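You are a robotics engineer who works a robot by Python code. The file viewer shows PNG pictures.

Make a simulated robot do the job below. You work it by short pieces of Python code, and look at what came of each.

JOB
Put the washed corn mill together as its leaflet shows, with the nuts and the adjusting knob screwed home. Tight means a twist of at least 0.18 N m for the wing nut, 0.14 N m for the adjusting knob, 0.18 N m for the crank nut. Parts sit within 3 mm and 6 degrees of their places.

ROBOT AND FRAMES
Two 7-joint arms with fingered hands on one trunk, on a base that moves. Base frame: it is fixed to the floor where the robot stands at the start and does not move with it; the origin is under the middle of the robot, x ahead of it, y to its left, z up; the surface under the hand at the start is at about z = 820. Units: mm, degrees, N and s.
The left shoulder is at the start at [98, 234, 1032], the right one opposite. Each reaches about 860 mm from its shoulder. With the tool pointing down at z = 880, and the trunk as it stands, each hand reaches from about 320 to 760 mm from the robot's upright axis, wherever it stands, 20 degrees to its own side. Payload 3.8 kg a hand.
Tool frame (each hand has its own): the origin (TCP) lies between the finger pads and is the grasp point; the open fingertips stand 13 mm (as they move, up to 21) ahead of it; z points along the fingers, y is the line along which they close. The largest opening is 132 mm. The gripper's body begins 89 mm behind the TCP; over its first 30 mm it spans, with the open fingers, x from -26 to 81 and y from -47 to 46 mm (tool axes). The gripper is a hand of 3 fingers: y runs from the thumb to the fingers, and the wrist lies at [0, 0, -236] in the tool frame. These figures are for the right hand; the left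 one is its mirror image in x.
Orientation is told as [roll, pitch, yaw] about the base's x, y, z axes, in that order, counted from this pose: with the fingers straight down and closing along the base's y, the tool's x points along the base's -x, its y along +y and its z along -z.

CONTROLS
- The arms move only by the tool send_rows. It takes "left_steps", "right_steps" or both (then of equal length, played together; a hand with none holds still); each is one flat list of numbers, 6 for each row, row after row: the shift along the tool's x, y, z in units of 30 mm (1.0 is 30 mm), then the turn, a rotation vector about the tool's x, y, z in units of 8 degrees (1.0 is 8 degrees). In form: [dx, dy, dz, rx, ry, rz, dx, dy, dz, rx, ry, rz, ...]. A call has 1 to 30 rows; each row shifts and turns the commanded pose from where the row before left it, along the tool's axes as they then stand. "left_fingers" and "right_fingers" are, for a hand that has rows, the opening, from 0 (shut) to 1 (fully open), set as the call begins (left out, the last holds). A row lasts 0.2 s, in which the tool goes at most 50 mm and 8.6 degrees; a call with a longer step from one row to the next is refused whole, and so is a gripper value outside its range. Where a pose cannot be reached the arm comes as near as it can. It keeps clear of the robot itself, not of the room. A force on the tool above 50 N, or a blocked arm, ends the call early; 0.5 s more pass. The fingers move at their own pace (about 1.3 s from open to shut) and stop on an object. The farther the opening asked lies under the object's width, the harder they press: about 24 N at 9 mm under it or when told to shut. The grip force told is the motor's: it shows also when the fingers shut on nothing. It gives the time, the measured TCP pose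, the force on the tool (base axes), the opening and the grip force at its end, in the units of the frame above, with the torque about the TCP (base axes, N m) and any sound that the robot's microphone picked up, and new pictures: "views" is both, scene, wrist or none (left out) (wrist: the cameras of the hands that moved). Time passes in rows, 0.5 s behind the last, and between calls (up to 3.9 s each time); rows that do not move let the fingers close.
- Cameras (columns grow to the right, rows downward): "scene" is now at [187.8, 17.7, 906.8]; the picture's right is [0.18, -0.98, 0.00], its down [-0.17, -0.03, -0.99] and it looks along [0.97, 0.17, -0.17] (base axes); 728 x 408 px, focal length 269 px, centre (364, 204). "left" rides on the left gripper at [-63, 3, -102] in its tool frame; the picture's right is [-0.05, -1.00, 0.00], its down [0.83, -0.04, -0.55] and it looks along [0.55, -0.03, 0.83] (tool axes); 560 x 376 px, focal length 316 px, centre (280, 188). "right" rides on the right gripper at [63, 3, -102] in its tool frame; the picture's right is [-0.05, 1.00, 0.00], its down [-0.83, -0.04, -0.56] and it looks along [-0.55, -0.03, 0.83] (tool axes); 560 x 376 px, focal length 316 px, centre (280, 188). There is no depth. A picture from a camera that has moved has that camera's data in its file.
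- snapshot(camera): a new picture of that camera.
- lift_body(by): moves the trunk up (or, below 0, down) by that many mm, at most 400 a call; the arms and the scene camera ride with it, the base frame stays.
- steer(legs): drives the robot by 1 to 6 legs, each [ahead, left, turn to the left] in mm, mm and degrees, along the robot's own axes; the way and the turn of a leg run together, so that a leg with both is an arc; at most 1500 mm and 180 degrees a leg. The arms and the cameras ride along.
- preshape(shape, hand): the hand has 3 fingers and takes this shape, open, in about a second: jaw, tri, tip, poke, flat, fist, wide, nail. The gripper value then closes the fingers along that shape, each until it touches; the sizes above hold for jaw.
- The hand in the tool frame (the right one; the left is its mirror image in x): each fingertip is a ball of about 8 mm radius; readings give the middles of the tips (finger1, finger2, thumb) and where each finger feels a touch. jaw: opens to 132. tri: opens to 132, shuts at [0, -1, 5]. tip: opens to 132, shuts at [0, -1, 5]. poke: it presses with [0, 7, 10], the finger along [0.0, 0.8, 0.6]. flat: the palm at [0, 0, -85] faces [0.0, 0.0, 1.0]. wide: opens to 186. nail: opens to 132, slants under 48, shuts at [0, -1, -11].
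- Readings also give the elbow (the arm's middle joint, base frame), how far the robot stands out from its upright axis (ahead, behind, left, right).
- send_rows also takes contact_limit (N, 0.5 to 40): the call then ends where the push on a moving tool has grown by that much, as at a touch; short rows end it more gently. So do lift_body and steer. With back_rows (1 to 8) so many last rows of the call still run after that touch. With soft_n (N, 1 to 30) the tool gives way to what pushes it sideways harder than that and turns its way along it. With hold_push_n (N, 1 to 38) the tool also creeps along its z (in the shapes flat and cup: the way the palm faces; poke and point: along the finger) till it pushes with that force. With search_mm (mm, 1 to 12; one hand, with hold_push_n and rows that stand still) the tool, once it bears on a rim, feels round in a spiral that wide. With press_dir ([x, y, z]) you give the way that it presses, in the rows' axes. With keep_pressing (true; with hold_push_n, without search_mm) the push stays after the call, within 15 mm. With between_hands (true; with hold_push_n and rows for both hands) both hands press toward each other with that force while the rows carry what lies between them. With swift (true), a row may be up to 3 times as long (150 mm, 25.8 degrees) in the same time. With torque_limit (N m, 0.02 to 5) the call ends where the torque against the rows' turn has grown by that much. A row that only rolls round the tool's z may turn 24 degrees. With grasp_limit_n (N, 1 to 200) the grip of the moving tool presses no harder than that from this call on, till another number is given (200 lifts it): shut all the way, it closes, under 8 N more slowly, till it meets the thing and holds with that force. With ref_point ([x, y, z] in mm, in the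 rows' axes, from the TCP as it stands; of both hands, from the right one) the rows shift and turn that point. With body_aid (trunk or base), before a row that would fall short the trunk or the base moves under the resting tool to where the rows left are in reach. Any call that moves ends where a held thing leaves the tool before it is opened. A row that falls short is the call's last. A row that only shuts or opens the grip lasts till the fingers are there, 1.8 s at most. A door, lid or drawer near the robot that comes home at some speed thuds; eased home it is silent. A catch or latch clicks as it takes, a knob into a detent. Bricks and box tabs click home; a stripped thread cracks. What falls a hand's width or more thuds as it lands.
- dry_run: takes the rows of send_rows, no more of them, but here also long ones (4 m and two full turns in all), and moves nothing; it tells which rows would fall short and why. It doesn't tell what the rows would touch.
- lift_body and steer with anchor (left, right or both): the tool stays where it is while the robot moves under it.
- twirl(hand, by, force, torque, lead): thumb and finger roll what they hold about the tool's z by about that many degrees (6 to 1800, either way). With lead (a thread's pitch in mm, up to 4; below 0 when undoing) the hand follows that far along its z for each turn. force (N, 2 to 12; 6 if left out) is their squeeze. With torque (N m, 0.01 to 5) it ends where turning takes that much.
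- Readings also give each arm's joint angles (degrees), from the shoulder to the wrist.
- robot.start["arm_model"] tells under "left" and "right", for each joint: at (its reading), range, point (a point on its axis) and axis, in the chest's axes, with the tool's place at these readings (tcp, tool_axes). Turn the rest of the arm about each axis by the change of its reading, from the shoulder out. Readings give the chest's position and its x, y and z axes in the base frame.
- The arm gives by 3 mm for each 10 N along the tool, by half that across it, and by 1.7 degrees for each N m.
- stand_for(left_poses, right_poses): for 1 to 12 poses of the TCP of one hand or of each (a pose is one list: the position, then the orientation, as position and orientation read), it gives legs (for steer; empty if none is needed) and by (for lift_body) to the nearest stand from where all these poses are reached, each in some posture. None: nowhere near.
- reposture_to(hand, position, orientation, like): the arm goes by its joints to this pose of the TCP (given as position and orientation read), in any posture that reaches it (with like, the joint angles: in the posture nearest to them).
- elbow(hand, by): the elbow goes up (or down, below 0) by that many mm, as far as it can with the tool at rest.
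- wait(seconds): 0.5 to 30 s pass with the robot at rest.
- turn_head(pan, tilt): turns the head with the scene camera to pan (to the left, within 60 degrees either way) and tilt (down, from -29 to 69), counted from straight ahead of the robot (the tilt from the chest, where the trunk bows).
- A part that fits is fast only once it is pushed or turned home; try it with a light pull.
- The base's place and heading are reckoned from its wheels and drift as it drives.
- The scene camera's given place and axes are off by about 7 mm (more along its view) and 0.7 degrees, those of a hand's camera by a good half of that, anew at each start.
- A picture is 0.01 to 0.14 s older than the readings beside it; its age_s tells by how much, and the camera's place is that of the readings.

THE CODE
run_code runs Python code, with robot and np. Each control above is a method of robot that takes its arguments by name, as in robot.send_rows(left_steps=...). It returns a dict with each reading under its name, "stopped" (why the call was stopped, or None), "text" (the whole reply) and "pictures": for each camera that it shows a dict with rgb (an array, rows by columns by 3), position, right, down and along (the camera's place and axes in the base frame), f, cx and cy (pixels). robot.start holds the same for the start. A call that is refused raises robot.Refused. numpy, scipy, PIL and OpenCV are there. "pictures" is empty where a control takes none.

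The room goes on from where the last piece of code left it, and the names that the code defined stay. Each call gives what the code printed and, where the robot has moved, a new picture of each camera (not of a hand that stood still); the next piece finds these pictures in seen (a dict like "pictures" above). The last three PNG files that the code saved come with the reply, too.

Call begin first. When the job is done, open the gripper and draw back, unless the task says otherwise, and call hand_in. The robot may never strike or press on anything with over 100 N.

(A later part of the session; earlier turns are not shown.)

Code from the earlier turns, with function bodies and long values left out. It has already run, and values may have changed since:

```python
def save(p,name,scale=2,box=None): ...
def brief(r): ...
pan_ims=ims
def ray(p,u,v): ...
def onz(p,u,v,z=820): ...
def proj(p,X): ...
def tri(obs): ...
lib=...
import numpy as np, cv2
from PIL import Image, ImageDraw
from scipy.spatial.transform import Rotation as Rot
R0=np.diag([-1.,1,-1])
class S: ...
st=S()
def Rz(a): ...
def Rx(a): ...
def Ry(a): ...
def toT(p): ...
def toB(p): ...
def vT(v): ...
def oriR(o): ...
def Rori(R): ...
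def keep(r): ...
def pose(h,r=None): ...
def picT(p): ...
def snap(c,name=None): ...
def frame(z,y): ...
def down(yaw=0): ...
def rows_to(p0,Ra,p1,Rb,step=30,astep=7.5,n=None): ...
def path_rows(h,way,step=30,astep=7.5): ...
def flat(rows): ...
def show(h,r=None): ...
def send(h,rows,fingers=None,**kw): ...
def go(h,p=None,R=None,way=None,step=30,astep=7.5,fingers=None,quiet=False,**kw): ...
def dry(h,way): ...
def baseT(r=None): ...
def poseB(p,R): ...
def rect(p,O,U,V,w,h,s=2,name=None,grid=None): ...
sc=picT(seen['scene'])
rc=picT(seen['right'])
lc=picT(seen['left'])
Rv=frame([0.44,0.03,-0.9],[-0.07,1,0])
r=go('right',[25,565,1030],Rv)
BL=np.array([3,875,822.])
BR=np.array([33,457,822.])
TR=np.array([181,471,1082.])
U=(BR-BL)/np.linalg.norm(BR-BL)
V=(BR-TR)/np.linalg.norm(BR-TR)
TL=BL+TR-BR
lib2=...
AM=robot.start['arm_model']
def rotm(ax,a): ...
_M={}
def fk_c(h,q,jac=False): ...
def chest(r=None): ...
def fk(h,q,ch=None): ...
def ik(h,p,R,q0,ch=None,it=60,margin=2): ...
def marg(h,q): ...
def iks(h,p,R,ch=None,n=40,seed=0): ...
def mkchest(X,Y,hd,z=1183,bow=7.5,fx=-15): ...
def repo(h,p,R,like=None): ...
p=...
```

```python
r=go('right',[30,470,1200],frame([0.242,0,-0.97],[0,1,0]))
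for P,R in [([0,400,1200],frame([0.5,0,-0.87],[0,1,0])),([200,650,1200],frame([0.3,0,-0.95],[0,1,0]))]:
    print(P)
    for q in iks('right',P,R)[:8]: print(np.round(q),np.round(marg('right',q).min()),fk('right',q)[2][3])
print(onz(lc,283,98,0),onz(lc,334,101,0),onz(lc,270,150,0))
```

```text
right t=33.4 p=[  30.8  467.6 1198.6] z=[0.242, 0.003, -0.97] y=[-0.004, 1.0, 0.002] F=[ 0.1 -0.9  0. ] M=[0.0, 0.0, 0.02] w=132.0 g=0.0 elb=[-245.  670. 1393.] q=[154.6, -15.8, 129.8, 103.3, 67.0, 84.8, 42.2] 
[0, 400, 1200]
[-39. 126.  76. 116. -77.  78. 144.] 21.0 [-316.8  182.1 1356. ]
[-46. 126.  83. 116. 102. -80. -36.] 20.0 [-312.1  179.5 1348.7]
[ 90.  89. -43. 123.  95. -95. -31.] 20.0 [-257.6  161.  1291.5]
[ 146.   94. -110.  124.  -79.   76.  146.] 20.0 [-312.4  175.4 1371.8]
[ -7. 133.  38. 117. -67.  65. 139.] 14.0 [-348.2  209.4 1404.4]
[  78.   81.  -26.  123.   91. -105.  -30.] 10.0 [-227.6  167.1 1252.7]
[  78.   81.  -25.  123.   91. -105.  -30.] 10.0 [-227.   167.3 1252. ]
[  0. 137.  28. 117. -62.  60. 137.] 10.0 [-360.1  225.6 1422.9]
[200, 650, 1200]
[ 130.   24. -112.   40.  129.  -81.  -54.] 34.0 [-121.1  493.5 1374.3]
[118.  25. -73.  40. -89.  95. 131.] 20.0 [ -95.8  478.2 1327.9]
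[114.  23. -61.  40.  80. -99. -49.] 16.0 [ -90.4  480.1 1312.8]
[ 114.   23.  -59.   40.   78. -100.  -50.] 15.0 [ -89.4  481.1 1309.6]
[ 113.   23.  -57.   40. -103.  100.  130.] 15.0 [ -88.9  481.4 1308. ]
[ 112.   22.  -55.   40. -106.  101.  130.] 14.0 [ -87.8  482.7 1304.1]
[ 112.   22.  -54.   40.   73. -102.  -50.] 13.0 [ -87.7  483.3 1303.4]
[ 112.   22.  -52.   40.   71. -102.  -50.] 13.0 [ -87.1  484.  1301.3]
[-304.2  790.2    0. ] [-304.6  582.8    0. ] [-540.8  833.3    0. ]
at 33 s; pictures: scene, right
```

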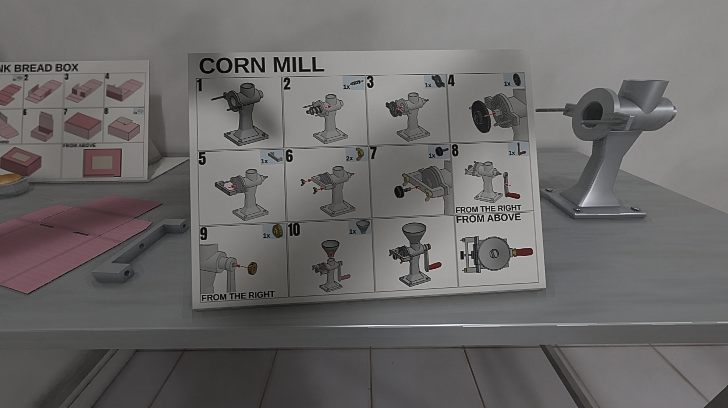

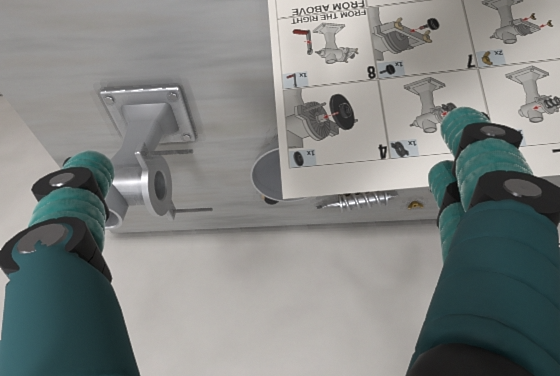

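```python
R=frame([0.3,0,-0.95],[0,1,0])
q,e=ik('right',[60,450,1230],R,[125,55,-90,85,100,-85,-40]);print(q,e)
r=repo('right',[60,450,1230],R,q)
dry('right',[([190,620,1200],R)])
```

```text
[126.2  73.7 -87.3  96.9 109.1 -90.6 -39.9] 0.002886323902556318
Traceback (most recent call last):
  File "code12", line 4, in <module>
    r=repo('right',[60,450,1230],R,q)
Refused: it found no way there; nothing moved
at 33 s; pictures: scene
```

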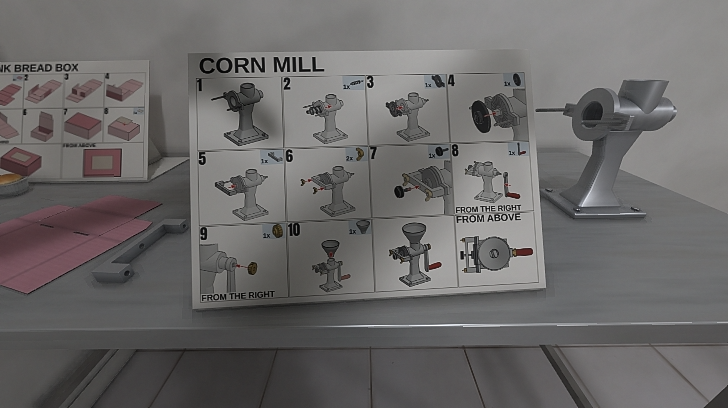

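```python
def jpath(h,q0,q1,n=10,ch=None):
    for t in np.linspace(0,1,n+1):
        q=np.array(q0)*(1-t)+np.array(q1)*t;p,R,P=fk(h,q,ch);print(np.round(t,2),np.round(q),'tcp',np.round(p),'elb',np.round(P[3]),'wr',np.round(P[5]))
q0=st.last['right_joint angles']
for q1 in ([70,10,20,75,60,30,40],[60,15,0,80,0,0,40]):
    jpath('right',q0,q1,5);print(fk('right',q1)[1])
```

```text
0.0 [155. -16. 130. 103.  67.  85.  42.] tcp [  31.  469. 1198.] elb [-245.  669. 1389.] wr [ -27.  468. 1428.]
0.2 [138. -11. 108.  98.  66.  74.  42.] tcp [  61.  298. 1237.] elb [-174.  630. 1355.] wr [  -9.  395. 1441.]
0.4 [121.  -5.  86.  92.  64.  63.  41.] tcp [  47.  166. 1316.] elb [-119.  585. 1300.] wr [   4.  357. 1449.]
0.6 [104.  -0.  64.  86.  63.  52.  41.] tcp [  44.  123. 1423.] elb [ -85.  539. 1230.] wr [  33.  358. 1437.]
0.8 [87.  5. 42. 81. 61. 41. 40.] tcp [ 104.  183. 1495.] elb [ -77.  491. 1149.] wr [  81.  390. 1382.]
1.0 [70. 10. 20. 75. 60. 30. 40.] tcp [ 224.  314. 1446.] elb [ -96.  445. 1067.] wr [ 128.  430. 1264.]
[[-0.9 -0.1  0.4]
 [-0.1 -0.9 -0.5]
 [ 0.4 -0.5  0.8]]
0.0 [155. -16. 130. 103.  67.  85.  42.] tcp [  31.  469. 1198.] elb [-245.  669. 1389.] wr [ -27.  468. 1428.]
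0.2 [136. -10. 104.  99.  54.  68.  42.] tcp [  15.  235. 1262.] elb [-166.  623. 1352.] wr [ -19.  380. 1446.]
0.4 [117.  -3.  78.  94.  40.  51.  41.] tcp [ -53.  116. 1414.] elb [-108.  571. 1288.] wr [ -14.  345. 1459.]
0.6 [98.  3. 52. 89. 27. 34. 41.] tcp [ -39.  181. 1580.] elb [ -78.  517. 1205.] wr [  17.  367. 1446.]
0.8 [79.  9. 26. 85. 13. 17. 40.] tcp [ 112.  368. 1592.] elb [ -81.  463. 1113.] wr [  74.  424. 1365.]
1.0 [60. 15.  0. 80.  0.  0. 40.] tcp [ 286.  534. 1348.] elb [-120.  411. 1022.] wr [ 115.  478. 1194.]
[[-0.5 -0.5  0.7]
 [ 0.8 -0.5  0.2]
 [ 0.2  0.7  0.6]]
at 33 s; pictures: none, as the robot has not moved
```

```python
def repoq(h,q):
    p,R,P=fk(h,q); return repo(h,p,R,q)
qs=[[110,0,80,85,63,55,41],[75,15,20,65,80,20,20],[85,40,-40,75,95,-45,-10],[122,68,-85,90,109,-85,-40]]
for q in qs: 
    p,R,P=fk('right',q);print(np.round(p),np.round(P[3]),np.round(P[5]))
for q in qs: repoq('right',q)
```

```text
[  64.  104. 1326.] [ -90.  543. 1258.] [  43.  323. 1411.]
[ 300.  313. 1443.] [ -84.  426. 1101.] [ 152.  407. 1284.]
[ 225.  717. 1254.] [ -86.  338. 1188.] [ 115.  518. 1319.]
[  99.  488. 1222.] [-182.  260. 1370.] [  23.  464. 1445.]
right t=35.1 p=[  65.   103.8 1326.6] z=[0.09, -0.926, -0.367] y=[0.313, 0.376, -0.872] F=[0.1 0.6 0.3] M=[-0.0, -0.04, 0.01] w=132.1 g=0.0 elb=[-111.  558. 1311.] q=[122.6, 0.0, 97.1, 85.2, 44.6, 44.9, 49.9] 
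Traceback (most recent call last):
  File "code14", line 7, in <module>
    for q in qs: repoq('right',q)
                 ~~~~~^^^^^^^^^^^
  File "code14", line 3, in repoq
    p,R,P=fk(h,q); return repo(h,p,R,q)
                          ~~~~^^^^^^^^^
Refused: it found no way there; nothing moved
at 35 s; pictures: scene, right
```

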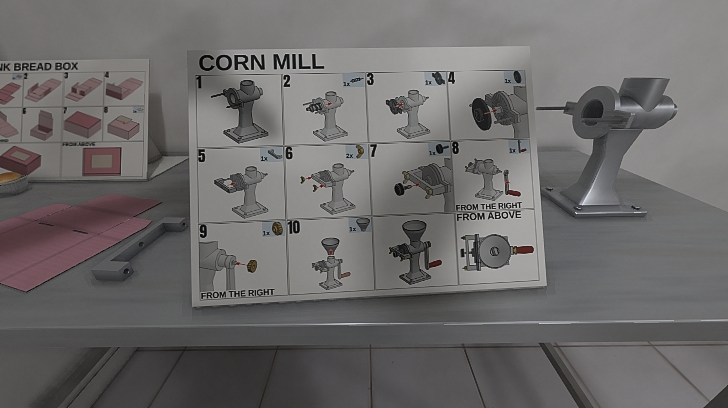

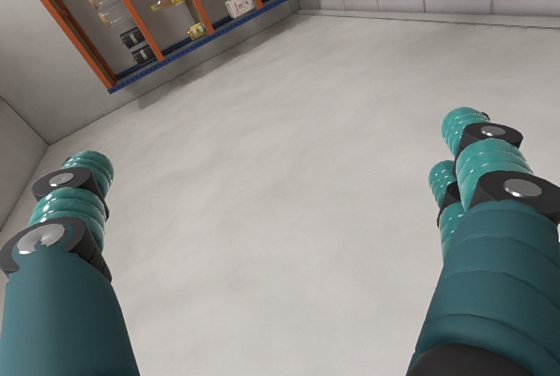

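```python
r=keep(robot.elbow(hand='right',by=-250));show('right');print([l for l in r['text'].split('\n') if 'elbow' in l or 'allow' in l])
```

```text
right t=37.3 p=[  64.6  105.6 1325. ] z=[0.09, -0.927, -0.363] y=[0.317, 0.372, -0.872] F=[-0.1 -0.7  0.2] M=[0.01, -0.01, 0.0] w=132.1 g=0.0 elb=[ -76.  384. 1143.] q=[80.7, 24.0, 27.5, 84.1, 109.4, 97.7, 37.7] 
['left_elbow: [1192.6, 702.5, 1275.3]', 'right_elbow: [564.4, 480.3, 1142.9]']
at 37 s; pictures: scene
```

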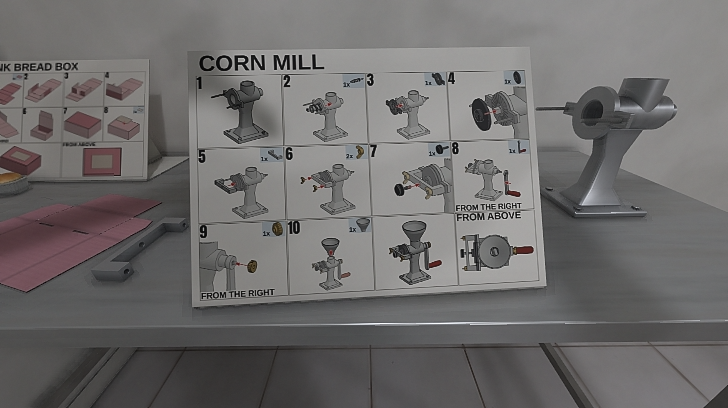

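```python
def jway(h,q1,n=8):
    q0=np.array(st.last[h+'_joint angles']);w=[]
    for t in np.linspace(0,1,n+1)[1:]:
        p,R,P=fk(h,q0*(1-t)+np.array(q1)*t);w.append((p,R))
    return w
def info(r):
    for l in r['text'].split('\n'):
        if ':' in l and l.split(':')[0] in r: continue
        print('  >',l)
r=go('right',way=jway('right',[80,28,-5,75,100,30,15]));info(r)
r=go('right',way=jway('right',[85,38,-40,72,95,-45,-15]));info(r)
```

```text
right t=41.7 p=[ 221.5  410.8 1568.8] z=[0.479, -0.205, 0.853] y=[-0.007, -0.973, -0.23] F=[-0.3  0.6  0.6] M=[0.03, -0.02, -0.04] w=132.1 g=0.1 elb=[ -84.  348. 1166.] q=[81.7, 35.6, -16.1, 74.6, 106.7, 37.9, 19.1] 
right t=47.0 p=[ 239.   721.  1236.9] z=[0.466, 0.838, -0.283] y=[0.204, 0.21, 0.956] F=[-0.1  0.2  0. ] M=[0.02, 0.02, 0.0] w=132.1 g=0.1 elb=[-120.  372. 1372.] q=[127.1, 44.8, -122.5, 72.2, 42.3, 25.0, 89.2]
at 47 s; pictures: scene, right
```

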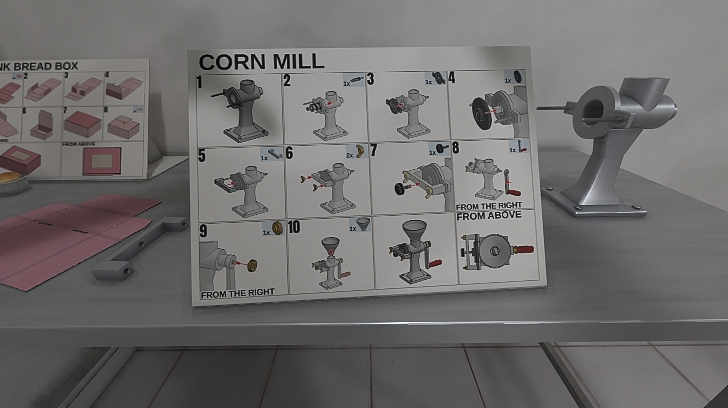

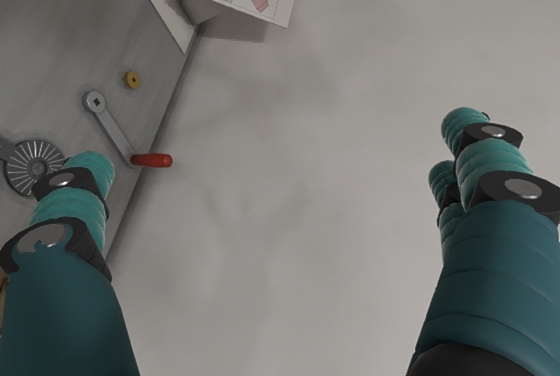

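```python
R=frame([0.2,0,-0.98],[0,1,0])
d=dry('right',[([200,600,1210],R)])
r=go('right',[200,600,1210],R);info(r)
p=snap('right','sv1')
def top(p,X0,X1,Y0,Y1,z=820,s=2,name='top.png',g=50):
    im=rect(p,[X1,Y1,z],[0,-1,0],[-1,0,0],Y1-Y0,X1-X0,s)
    im=Image.fromarray(im);d=ImageDraw.Draw(im)
    for X in range(int(np.ceil(X0/g)*g),int(X1)+1,g):
        d.text((2,(X1-X)*s-5),str(X),fill=(255,255,0))
        for Y in range(int(np.ceil(Y0/g)*g),int(Y1)+1,g):
            u,v=(Y1-Y)*s,(X1-X)*s;d.line([u-3,v,u+3,v],fill=(255,255,0));d.line([u,v-3,u,v+3],fill=(255,255,0))
    for Y in range(int(np.ceil(Y0/g)*g),int(Y1)+1,g): d.text(((Y1-Y)*s-8,2),str(Y),fill=(255,255,0))
    if name: im.save(name)
    return im
top(p,200,650,300,1050);
```

```text
4 rows: every row is in reach
right fingertips at the last pose, as now bent (base frame): [[917.0, 308.0, 1203.0], [924.0, 286.0, 1207.0], [778.0, 255.0, 1206.0]]
right t=49.7 p=[ 199.9  599.4 1210.4] z=[0.205, -0.005, -0.979] y=[-0.001, 1.0, -0.005] F=[0.3 0.1 0.4] M=[-0.01, 0.02, 0.03] w=132.1 g=0.0 elb=[-118.  495. 1374.] q=[131.5, 22.8, -129.0, 29.6, -33.1, 87.9, 113.5]
at 50 s; pictures: scene, right, top.png
```

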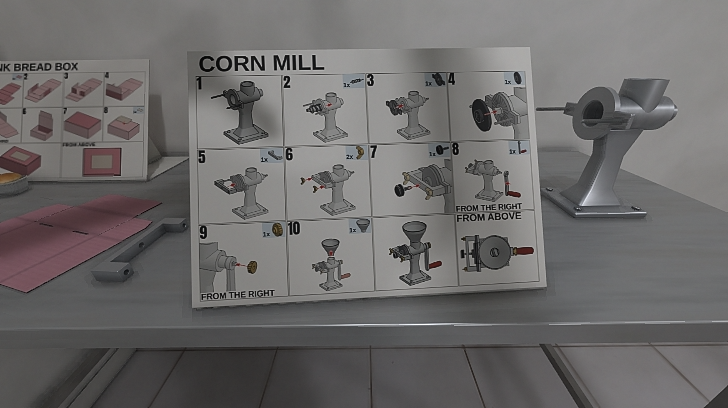

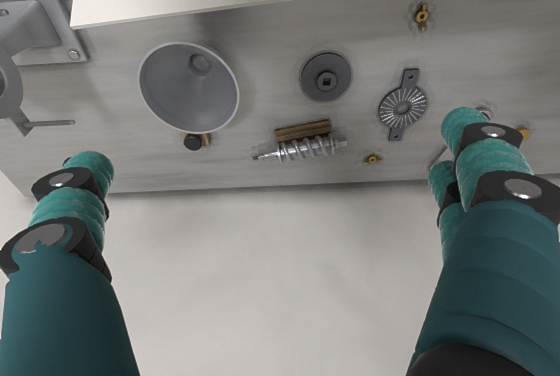

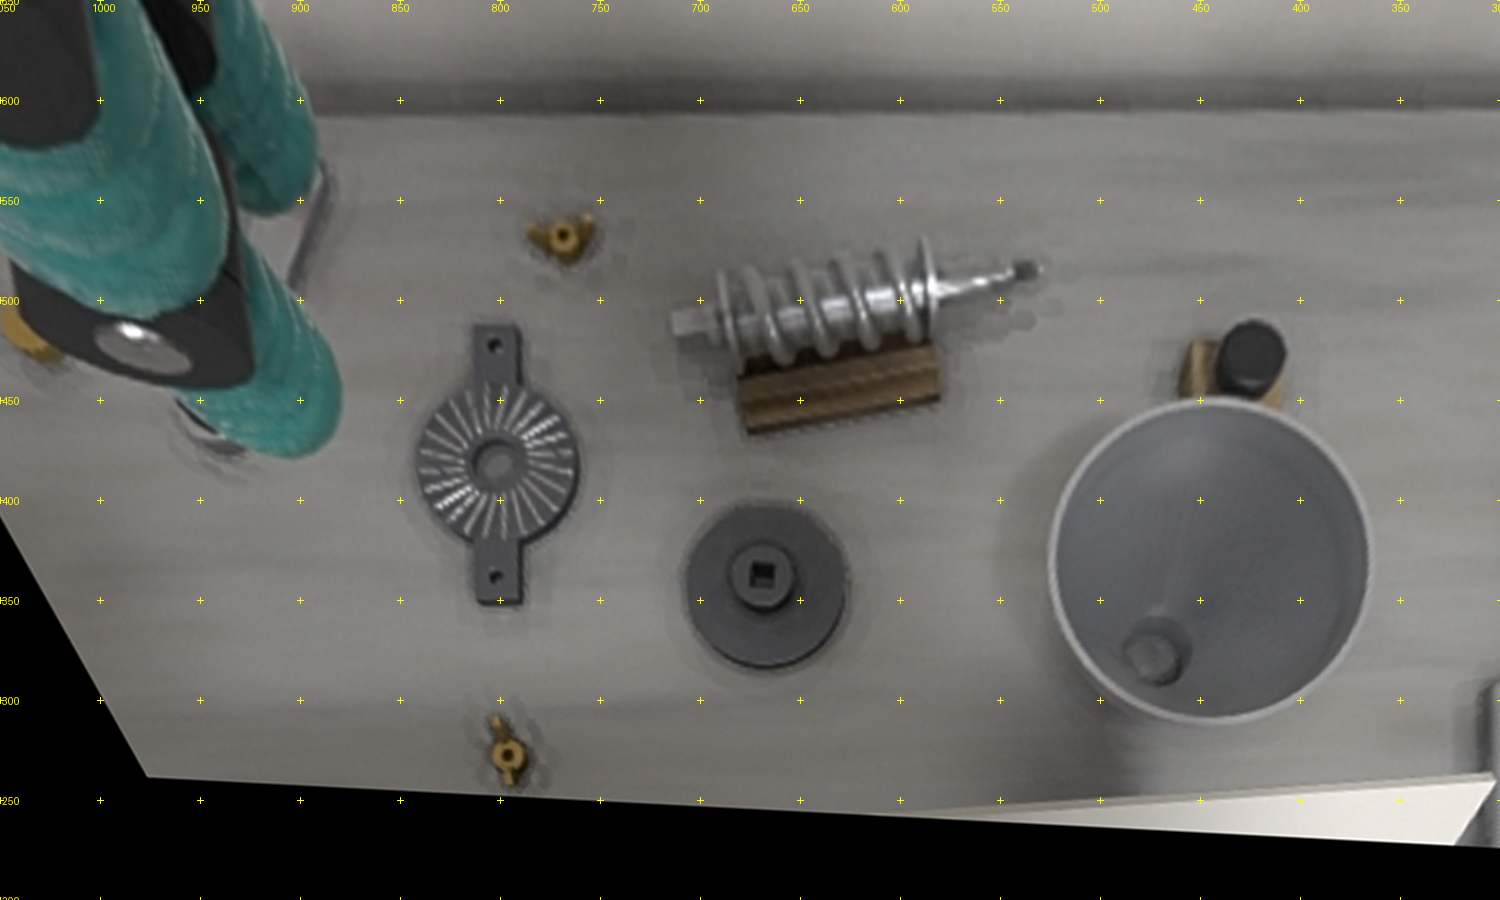

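```python
def look(h,cam,target,up=None,xhint=None):
    """tool pose that puts the hand camera at cam, looking at target; xhint = where the camera sits from the hand"""
    a=np.array(target,float)-np.array(cam,float);a/=np.linalg.norm(a)
    s=np.array(xhint,float);s=s-a*(s@a);s/=np.linalg.norm(s)
    z=0.832*a+0.554*s; side=-0.554*a+0.832*s
    x=side if h=='right' else -side
    R=np.column_stack([x,np.cross(z,x),z]); c=np.array([63 if h=='right' else -63,3,-102.])
    return np.array(cam,float)-R@c,R
P,R=look('right',[150,250,1230],[240,480,930],xhint=[-1,-0.6,-0.6]);print(P,R)
d=dry('right',[([200,400,1210],None),(P,R)])
```

```text
[ 176.6  317.1 1134.3] [[-0.7 -0.6 -0.2]
 [-0.7  0.7  0.3]
 [-0.   0.3 -0.9]]
5 rows: right hand would fall short: row 5 (row 5: the arm is stretched; short by 56.0 mm and 24.0 degrees; no clear posture reaches the last pose from here; it does with the base 100.0 mm ahead and 0.0 to the left; it does with the tool turned by [-25.0, 16.0, 0.0] degrees about the base axes; with body_aid the robot looks for a place from which the rows are in reach)
right fingertips at the last pose, as now bent (base frame): [[599.0, 286.0, 1155.0], [620.0, 273.0, 1155.0], [536.0, 160.0, 1104.0]]
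at 50 s; pictures: scene
```

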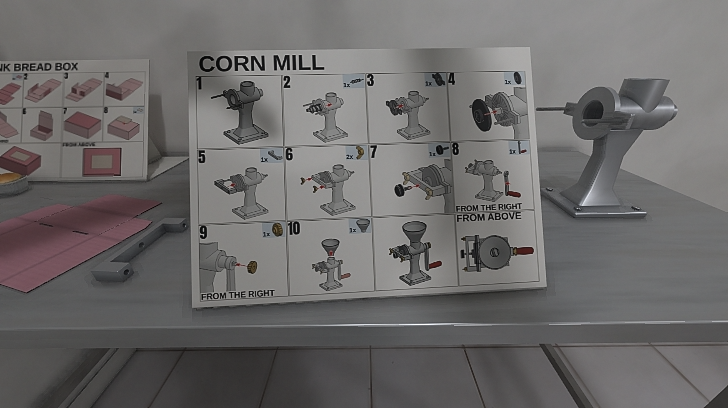

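```python
def onp(p,u,v,ax,val):
    o,d=ray(p,u,v); return o+d*(val-o[ax])/d[ax]
s0=picT(robot.start['pictures']['scene'])
f=lambda u,v:(200+u/4,v/4)
for n,uv in dict(botfront=(105,826),top=(383,277),apex=(352,440),apex2=(383,500),foot=(470,785),foot2=(485,812)).items(): print(n,onp(s0,*f(*uv),1,462),onp(s0,*f(*uv),1,875))
print('rear hole',onp(s0,*f(521,294),1,175))
p0=picT(pan_ims[0]); print(onp(p0,503,100,1,462),onp(p0,515,217,1,462),onp(p0,521,72,1,470),onp(p0,422,202,1,457))
r=go('right',[165,330,1180],frame([0.1,0,-1],[0,1,0]));info(r)
p=snap('right','m1'); save(p,'a.png',3,(100,0,460,260))
save(p0,'b.png',4,(400,50,660,240))
```

```text
botfront [ 40.  462.  809.3] [-119.3  875.   738.7]
top [ 190.5  462.  1077.1] [ 140.1  875.  1200.4]
apex [ 172.3  462.  1001. ] [ 108.7  875.  1069.2]
apex2 [186.1 462.  972.4] [ 132.5  875.  1020. ]
foot [225.1 462.  827.6] [199.7 875.  770.3]
foot2 [232.5 462.  813. ] [212.5 875.  745.1]
rear hole [258.5 175.  988.7]
[ 170.1  462.  1036.6] [234.9 462.  819.4] [ 188.3  470.  1081.1] [ 44.5 457.  811.7]
right t=52.4 p=[ 164.7  331.5 1179.4] z=[0.096, 0.002, -0.995] y=[-0.002, 1.0, 0.002] F=[ 0.7 -0.5  0.1] M=[-0.01, 0.01, 0.0] w=132.1 g=0.1 elb=[-153.  309. 1379.] q=[127.8, 57.3, -124.1, 50.7, -47.8, 87.5, 98.4]
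at 52 s; pictures: scene, right, a.png, b.png
```

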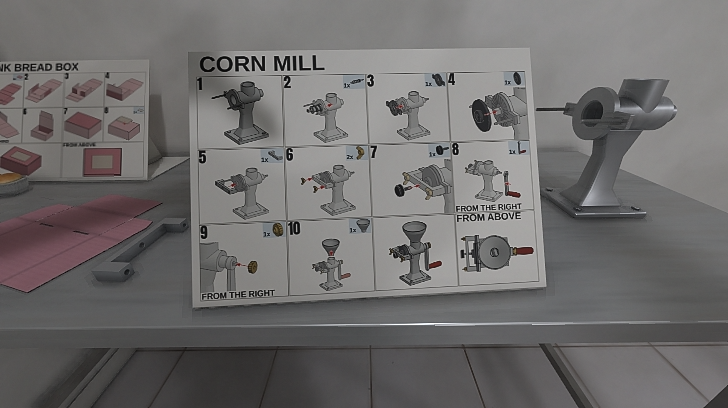

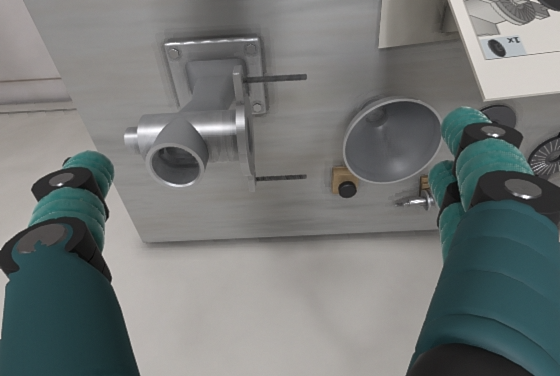

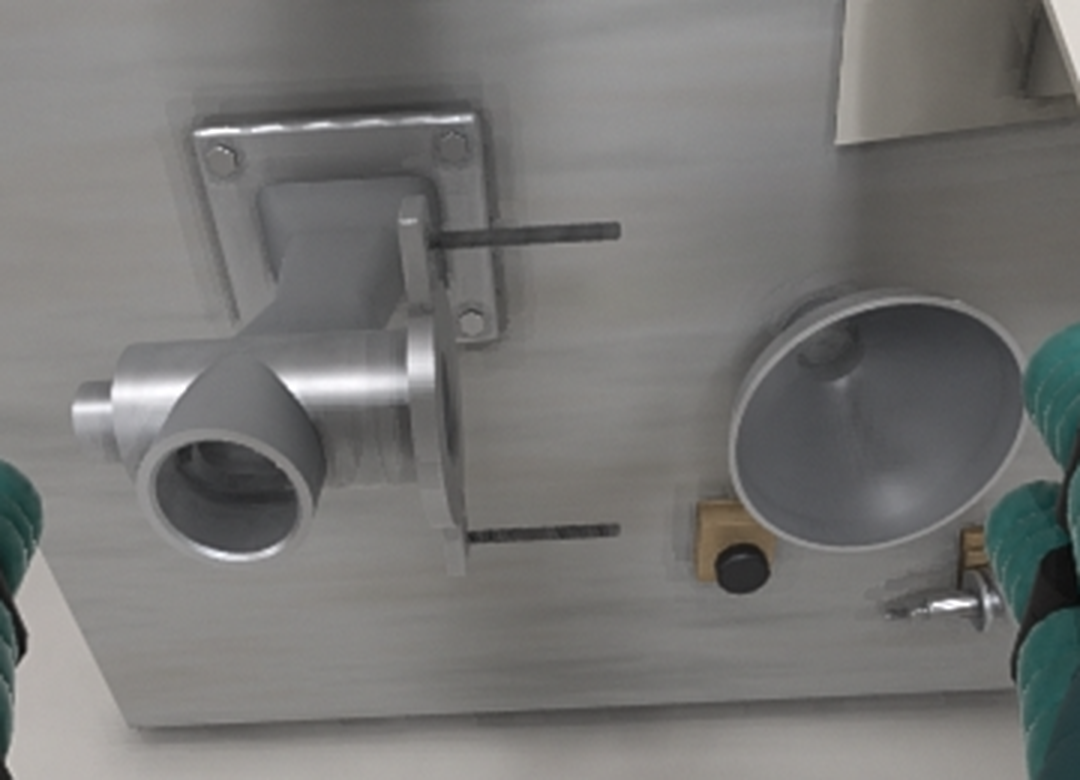

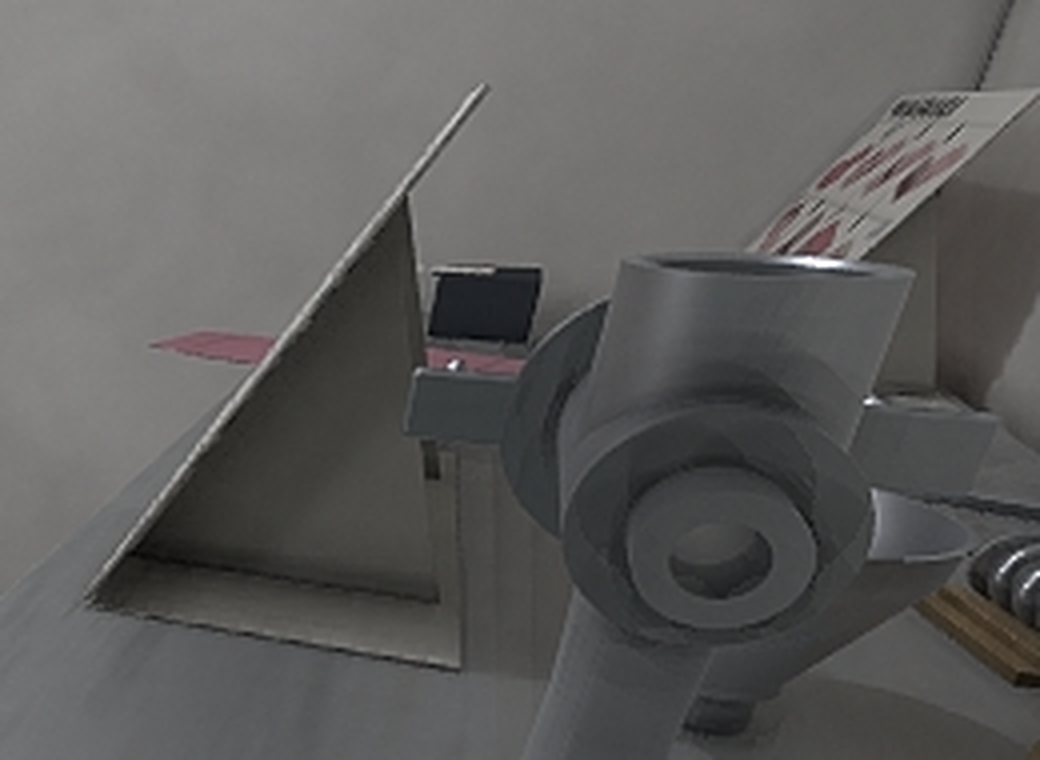

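```python
m1=st.pics['m1'];g=lambda u,v:(100+u/3,v/3)
for z in (980,990):
    print(z,[onz(m1,*g(*uv),z) for uv in [(620,230),(432,240),(620,529),(470,537),(72,408)]])
print('base',[onz(m1,*g(*uv),830) for uv in [(192,132),(478,115),(498,338)]])
print('card plate',onz(m1,*g(838,146),822),'gusset foot',onz(m1,*g(1025,97),822))
sc=picT(seen['scene'])
print('far tip',tri([(m1,*g(620,529)),(sc,536,108)]))
print('TR',tri([(m1,484,102),(sc,529,46),(rc,245,243)]))
print('hopper',onz(m1,*g(830,345),820), tri([(m1,*g(880,420)),(st.pics['sv1'],189,87)]))
print('knob',tri([(m1,*g(743,569)),(st.pics['sv1'],192,144)]))
print(onp(p0,400+408/4,50+192/4,1,545),onp(p0,400+438/4,50+600/4,1,545))
```

```text
980 [array([200.1, 357.1, 980. ]), array([200.3, 298.3, 980. ]), array([317.1, 357.8, 980. ]), array([317.8, 299.1, 980. ]), array([253.3, 164.8, 980. ])]
990 [array([196.5, 356.4, 990. ]), array([196.6, 299.6, 990. ]), array([309.4, 357. , 990. ]), array([310.2, 300.4, 990. ]), array([247.8, 170.6, 990. ])]
base [array([202.2, 180. , 830. ]), array([201.5, 306.2, 830. ]), array([306.8, 307. , 830. ])]
card plate [224.6 467.6 822. ] gusset foot [208. 547. 822.]
far tip (array([314.1, 360.3, 988.5]), [array([2.8, 2.3]), array([2. , 1.2])])
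TR (array([ 185.3,  468.3, 1080.8]), [array([ 5.5, -0.7]), array([2.5, 3.1]), array([0.9, 4. ])])
hopper [324.4 478.9 820. ] (array([313. , 476.5, 913.2]), [array([ 0.1, -0.7]), array([0. , 0.8])])
knob (array([443.4, 437.3, 858.7]), [array([-0.1,  0.7]), array([ 0. , -0.7])])
[ 162.2  545.  1035.2] [219.9 545.  821. ]
at 52 s; pictures: none, as the robot has not moved
```

```python
r=keep(robot.turn_head(pan=25,tilt=-29));p=picT(r['pictures']['scene']);st.pics['hand1']=p
print(p['position']);show('left')
P,R=pose('left')
im=rect(p,P+[0,150,380],[0,-1,0],[0,0,-1],300,420,2.5,'a.png')
```

```text
[-222.4  719.3 1116. ]
left t=53.7 p=[  37.7  822.9 1161.2] z=[-0.002, -0.002, -1.0] y=[-0.007, 1.0, -0.002] F=[ 0.6 -0.1  0. ] M=[0.01, -0.02, 0.01] w=131.9 g=0.1 elb=[-113. 1050. 1277.] q=[99.9, 51.5, -54.1, 88.5, -78.0, 112.9, -27.3]
at 54 s; pictures: scene, a.png
```

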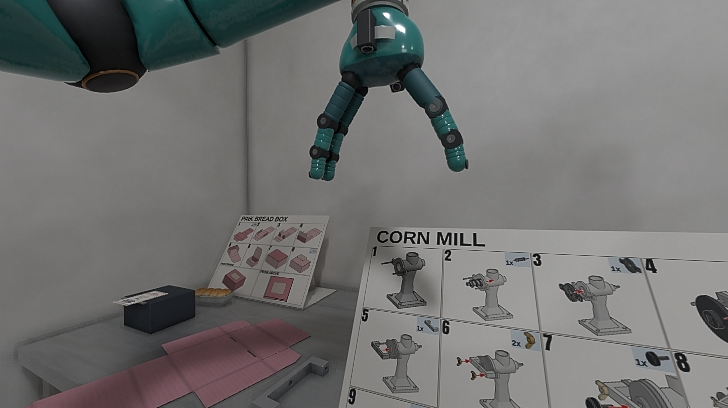

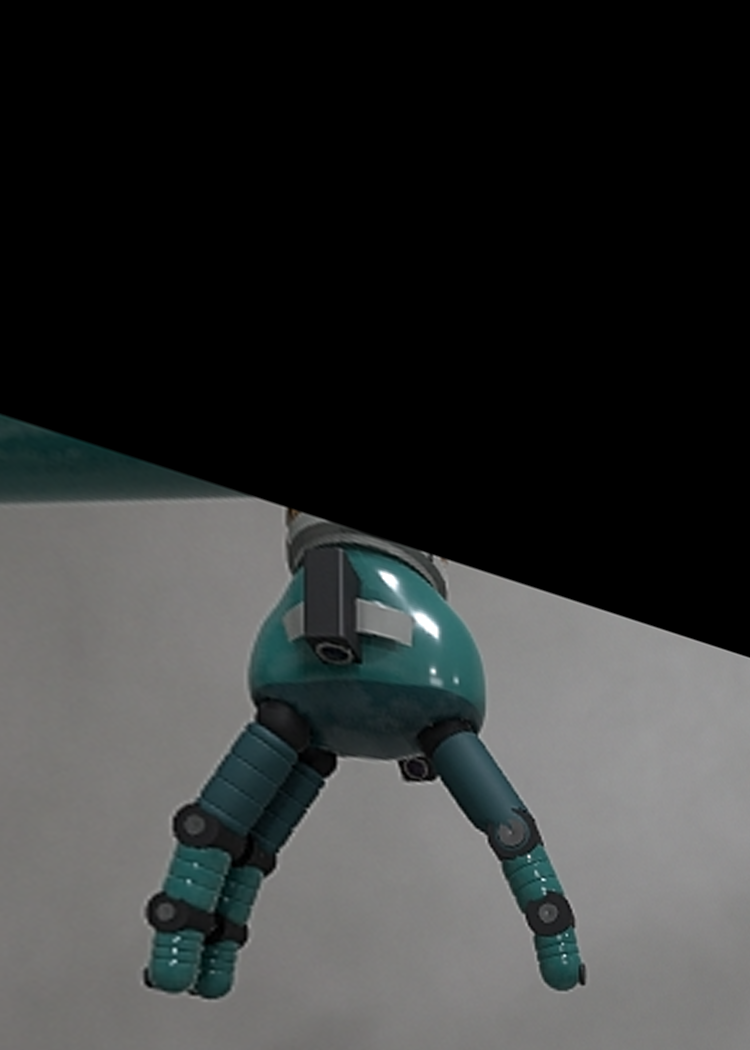

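```python
r=keep(robot.turn_head(pan=-15,tilt=28))
R=frame([0.6,0,-0.8],[0,1,0])
d=dry('right',[([40,380,1100],R),([67,425,880],R)])
r=go('right',[40,380,1100],R,fingers=0);info(r)
r=go('right',[67,422,880],R);info(r)
st.pics['c0']=snap('scene')
```

```text
5 rows: every row is in reach
right fingertips at the last pose, as now bent (base frame): [[713.0, 381.0, 869.0], [718.0, 363.0, 883.0], [572.0, 331.0, 877.0]]
right t=56.9 p=[  39.5  377.8 1100.1] z=[0.603, 0.001, -0.798] y=[0.001, 1.0, 0.001] F=[ 0.6 -0.1  1.2] M=[-0.04, -0.02, 0.01] w=98.3 g=0.1 elb=[-304.  162. 1345.] q=[137.7, 95.7, -122.0, 131.5, -103.5, 57.7, 156.4] 
right t=59.2 p=[ 67.4 423.6 880. ] z=[0.598, -0.005, -0.802] y=[0.004, 1.0, -0.003] F=[-0.1  0.   0.1] M=[-0.01, 0.01, 0.04] w=33.6 g=0.0 elb=[-208.  174. 1162.] q=[64.5, 73.7, -75.3, 124.6, -143.5, 63.7, 172.3]
at 60 s; pictures: scene, right
```

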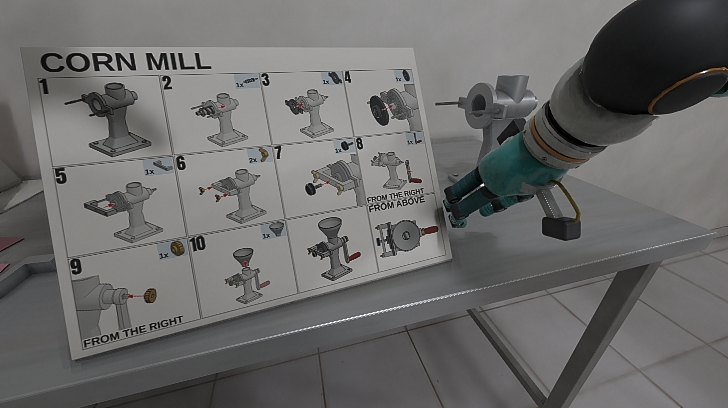

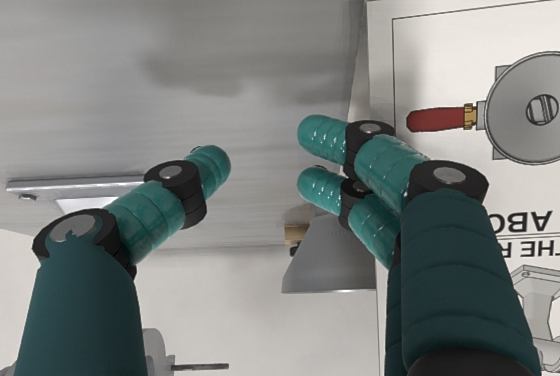

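```python
r=send('right',[[0]*6],fingers=0);show('right');info(r);print(r['right_fingertips'])
```

```text
right t=60.7 p=[ 67.3 423.7 879.8] z=[0.598, -0.005, -0.802] y=[0.004, 1.0, -0.003] F=[-0.7  0.5  0.6] M=[0.01, -0.03, -0.01] w=0.0 g=23.8 elb=[-208.  174. 1162.] q=[64.6, 73.7, -75.4, 124.7, -143.5, 63.6, 172.3] 
[[12.5, 2.6, 4.1], [-12.2, 3.2, 4.7], [-0.6, -6.3, 2.7]]
at 61 s; pictures: scene, right
```

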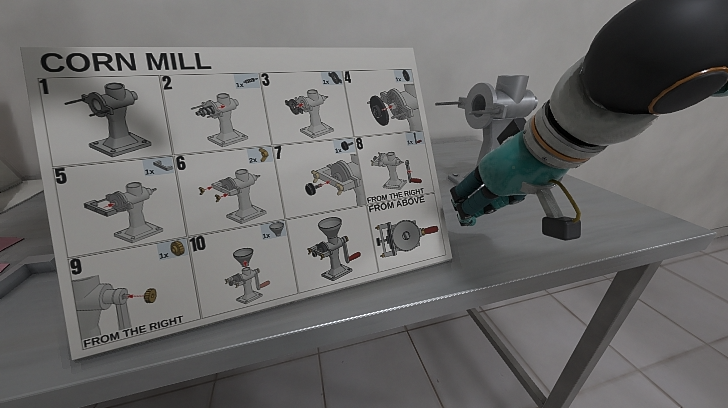

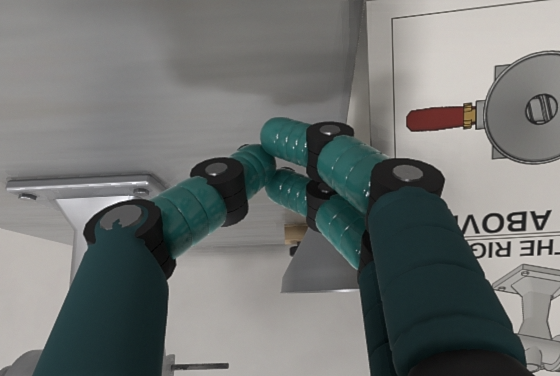

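```python
st.pics['c0']=snap('scene')
r=go('right',[67,452,880],None,step=4,contact_limit=4);info(r)
r=keep(robot.wait(seconds=0.5));show('right')
st.pics['c1']=snap('scene')
a=st.pics['c0']['rgb'].astype(int);b=st.pics['c1']['rgb'].astype(int)
Image.fromarray(np.clip(abs(a-b)*3,0,255).astype('u1')).save('d.png')
```

```text
right t=62.8 p=[ 66.  451.6 881.6] z=[0.596, -0.002, -0.803] y=[0.001, 1.0, -0.001] F=[-0.3 -0.4  0.6] M=[0.01, -0.01, -0.02] w=0.0 g=23.9 elb=[-208.  189. 1105.] q=[52.8, 65.3, -59.2, 124.4, -145.0, 74.0, 165.4] 
right t=63.3 p=[ 66.1 451.3 881.6] z=[0.598, -0.002, -0.802] y=[0.001, 1.0, -0.001] F=[0.3 0.2 0.1] M=[-0.02, -0.03, 0.02] w=0.0 g=24.3 elb=[-210.  187. 1105.] q=[52.9, 65.3, -59.3, 124.4, -145.0, 74.0, 165.4]
at 63 s; pictures: scene, right, d.png
```

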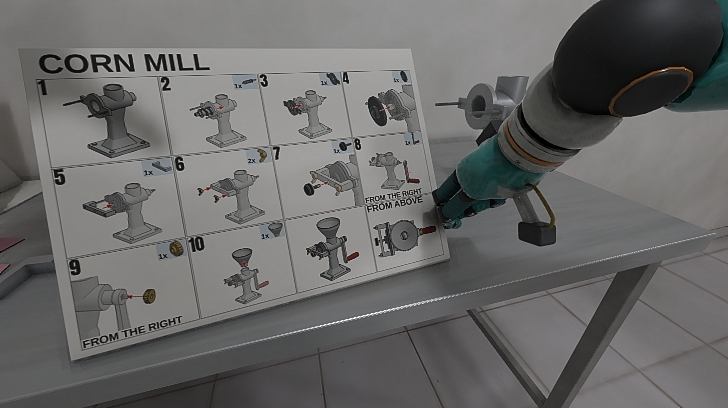

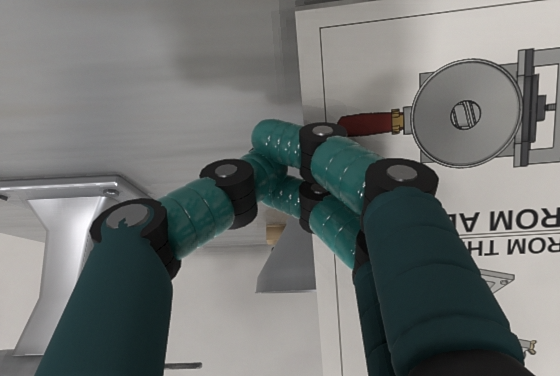

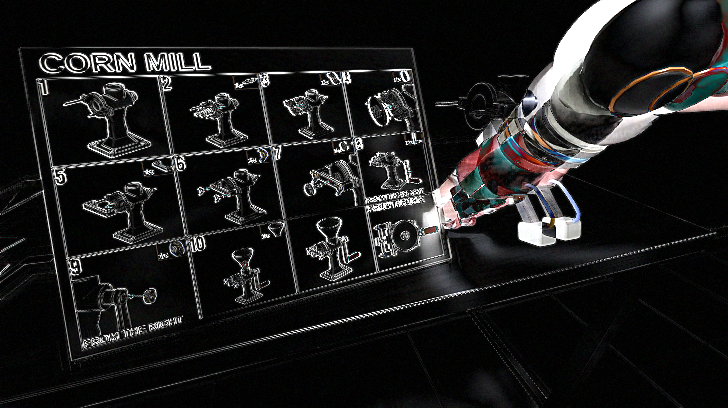

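```python
r=go('right',[20,380,960],None,fingers=0.4);info(r)
r=keep(robot.turn_head(pan=45,tilt=25));p=picT(r['pictures']['scene']);st.pics['leftv']=p
top(p,-100,650,850,1750,s=1.4);
```

```text
right t=64.6 p=[ 19.5 380.7 959.6] z=[0.598, -0.0, -0.802] y=[-0.0, 1.0, 0.0] F=[ 0.4 -0.  -0.2] M=[0.01, -0.02, 0.0] w=52.3 g=0.0 elb=[-285.  131. 1184.] q=[46.8, 87.1, -45.3, 136.8, -130.0, 68.5, 161.1]
at 66 s; pictures: scene, right, top.png
```

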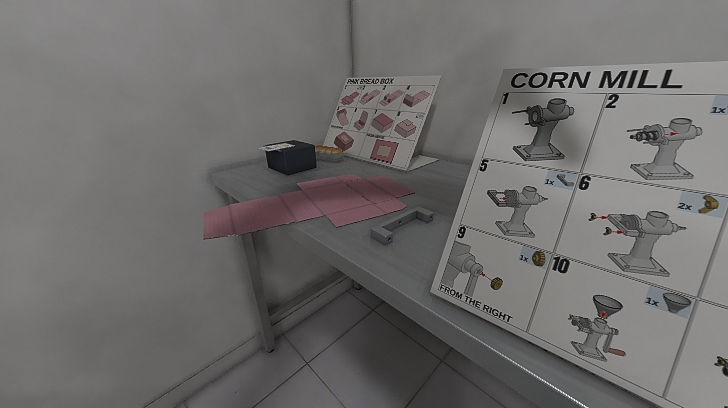

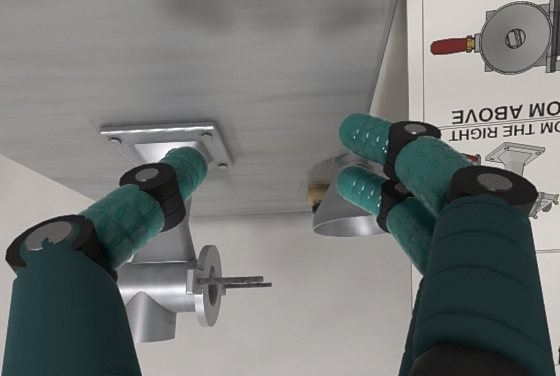

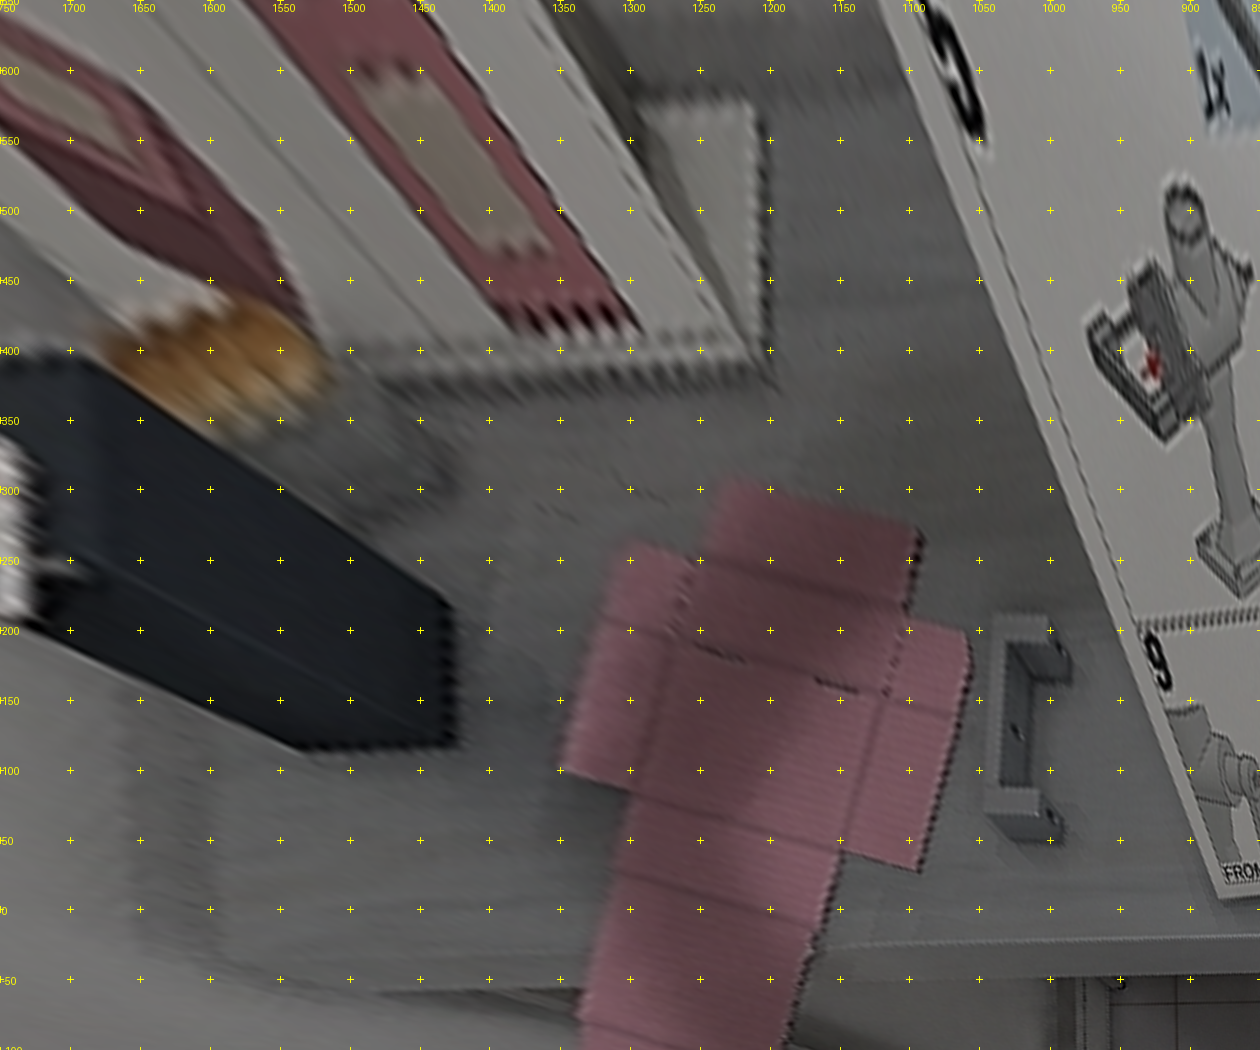

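```python
r=keep(robot.steer(legs=[[0,0,-50]]));print(baseT(),r['stopped'])
r=keep(robot.turn_head(pan=-45,tilt=12));p=picT(r['pictures']['scene']);st.pics['brown']=p
```

```text
[-420.3  674.3  -49.5] None
at 71 s; pictures: scene, right, left
```

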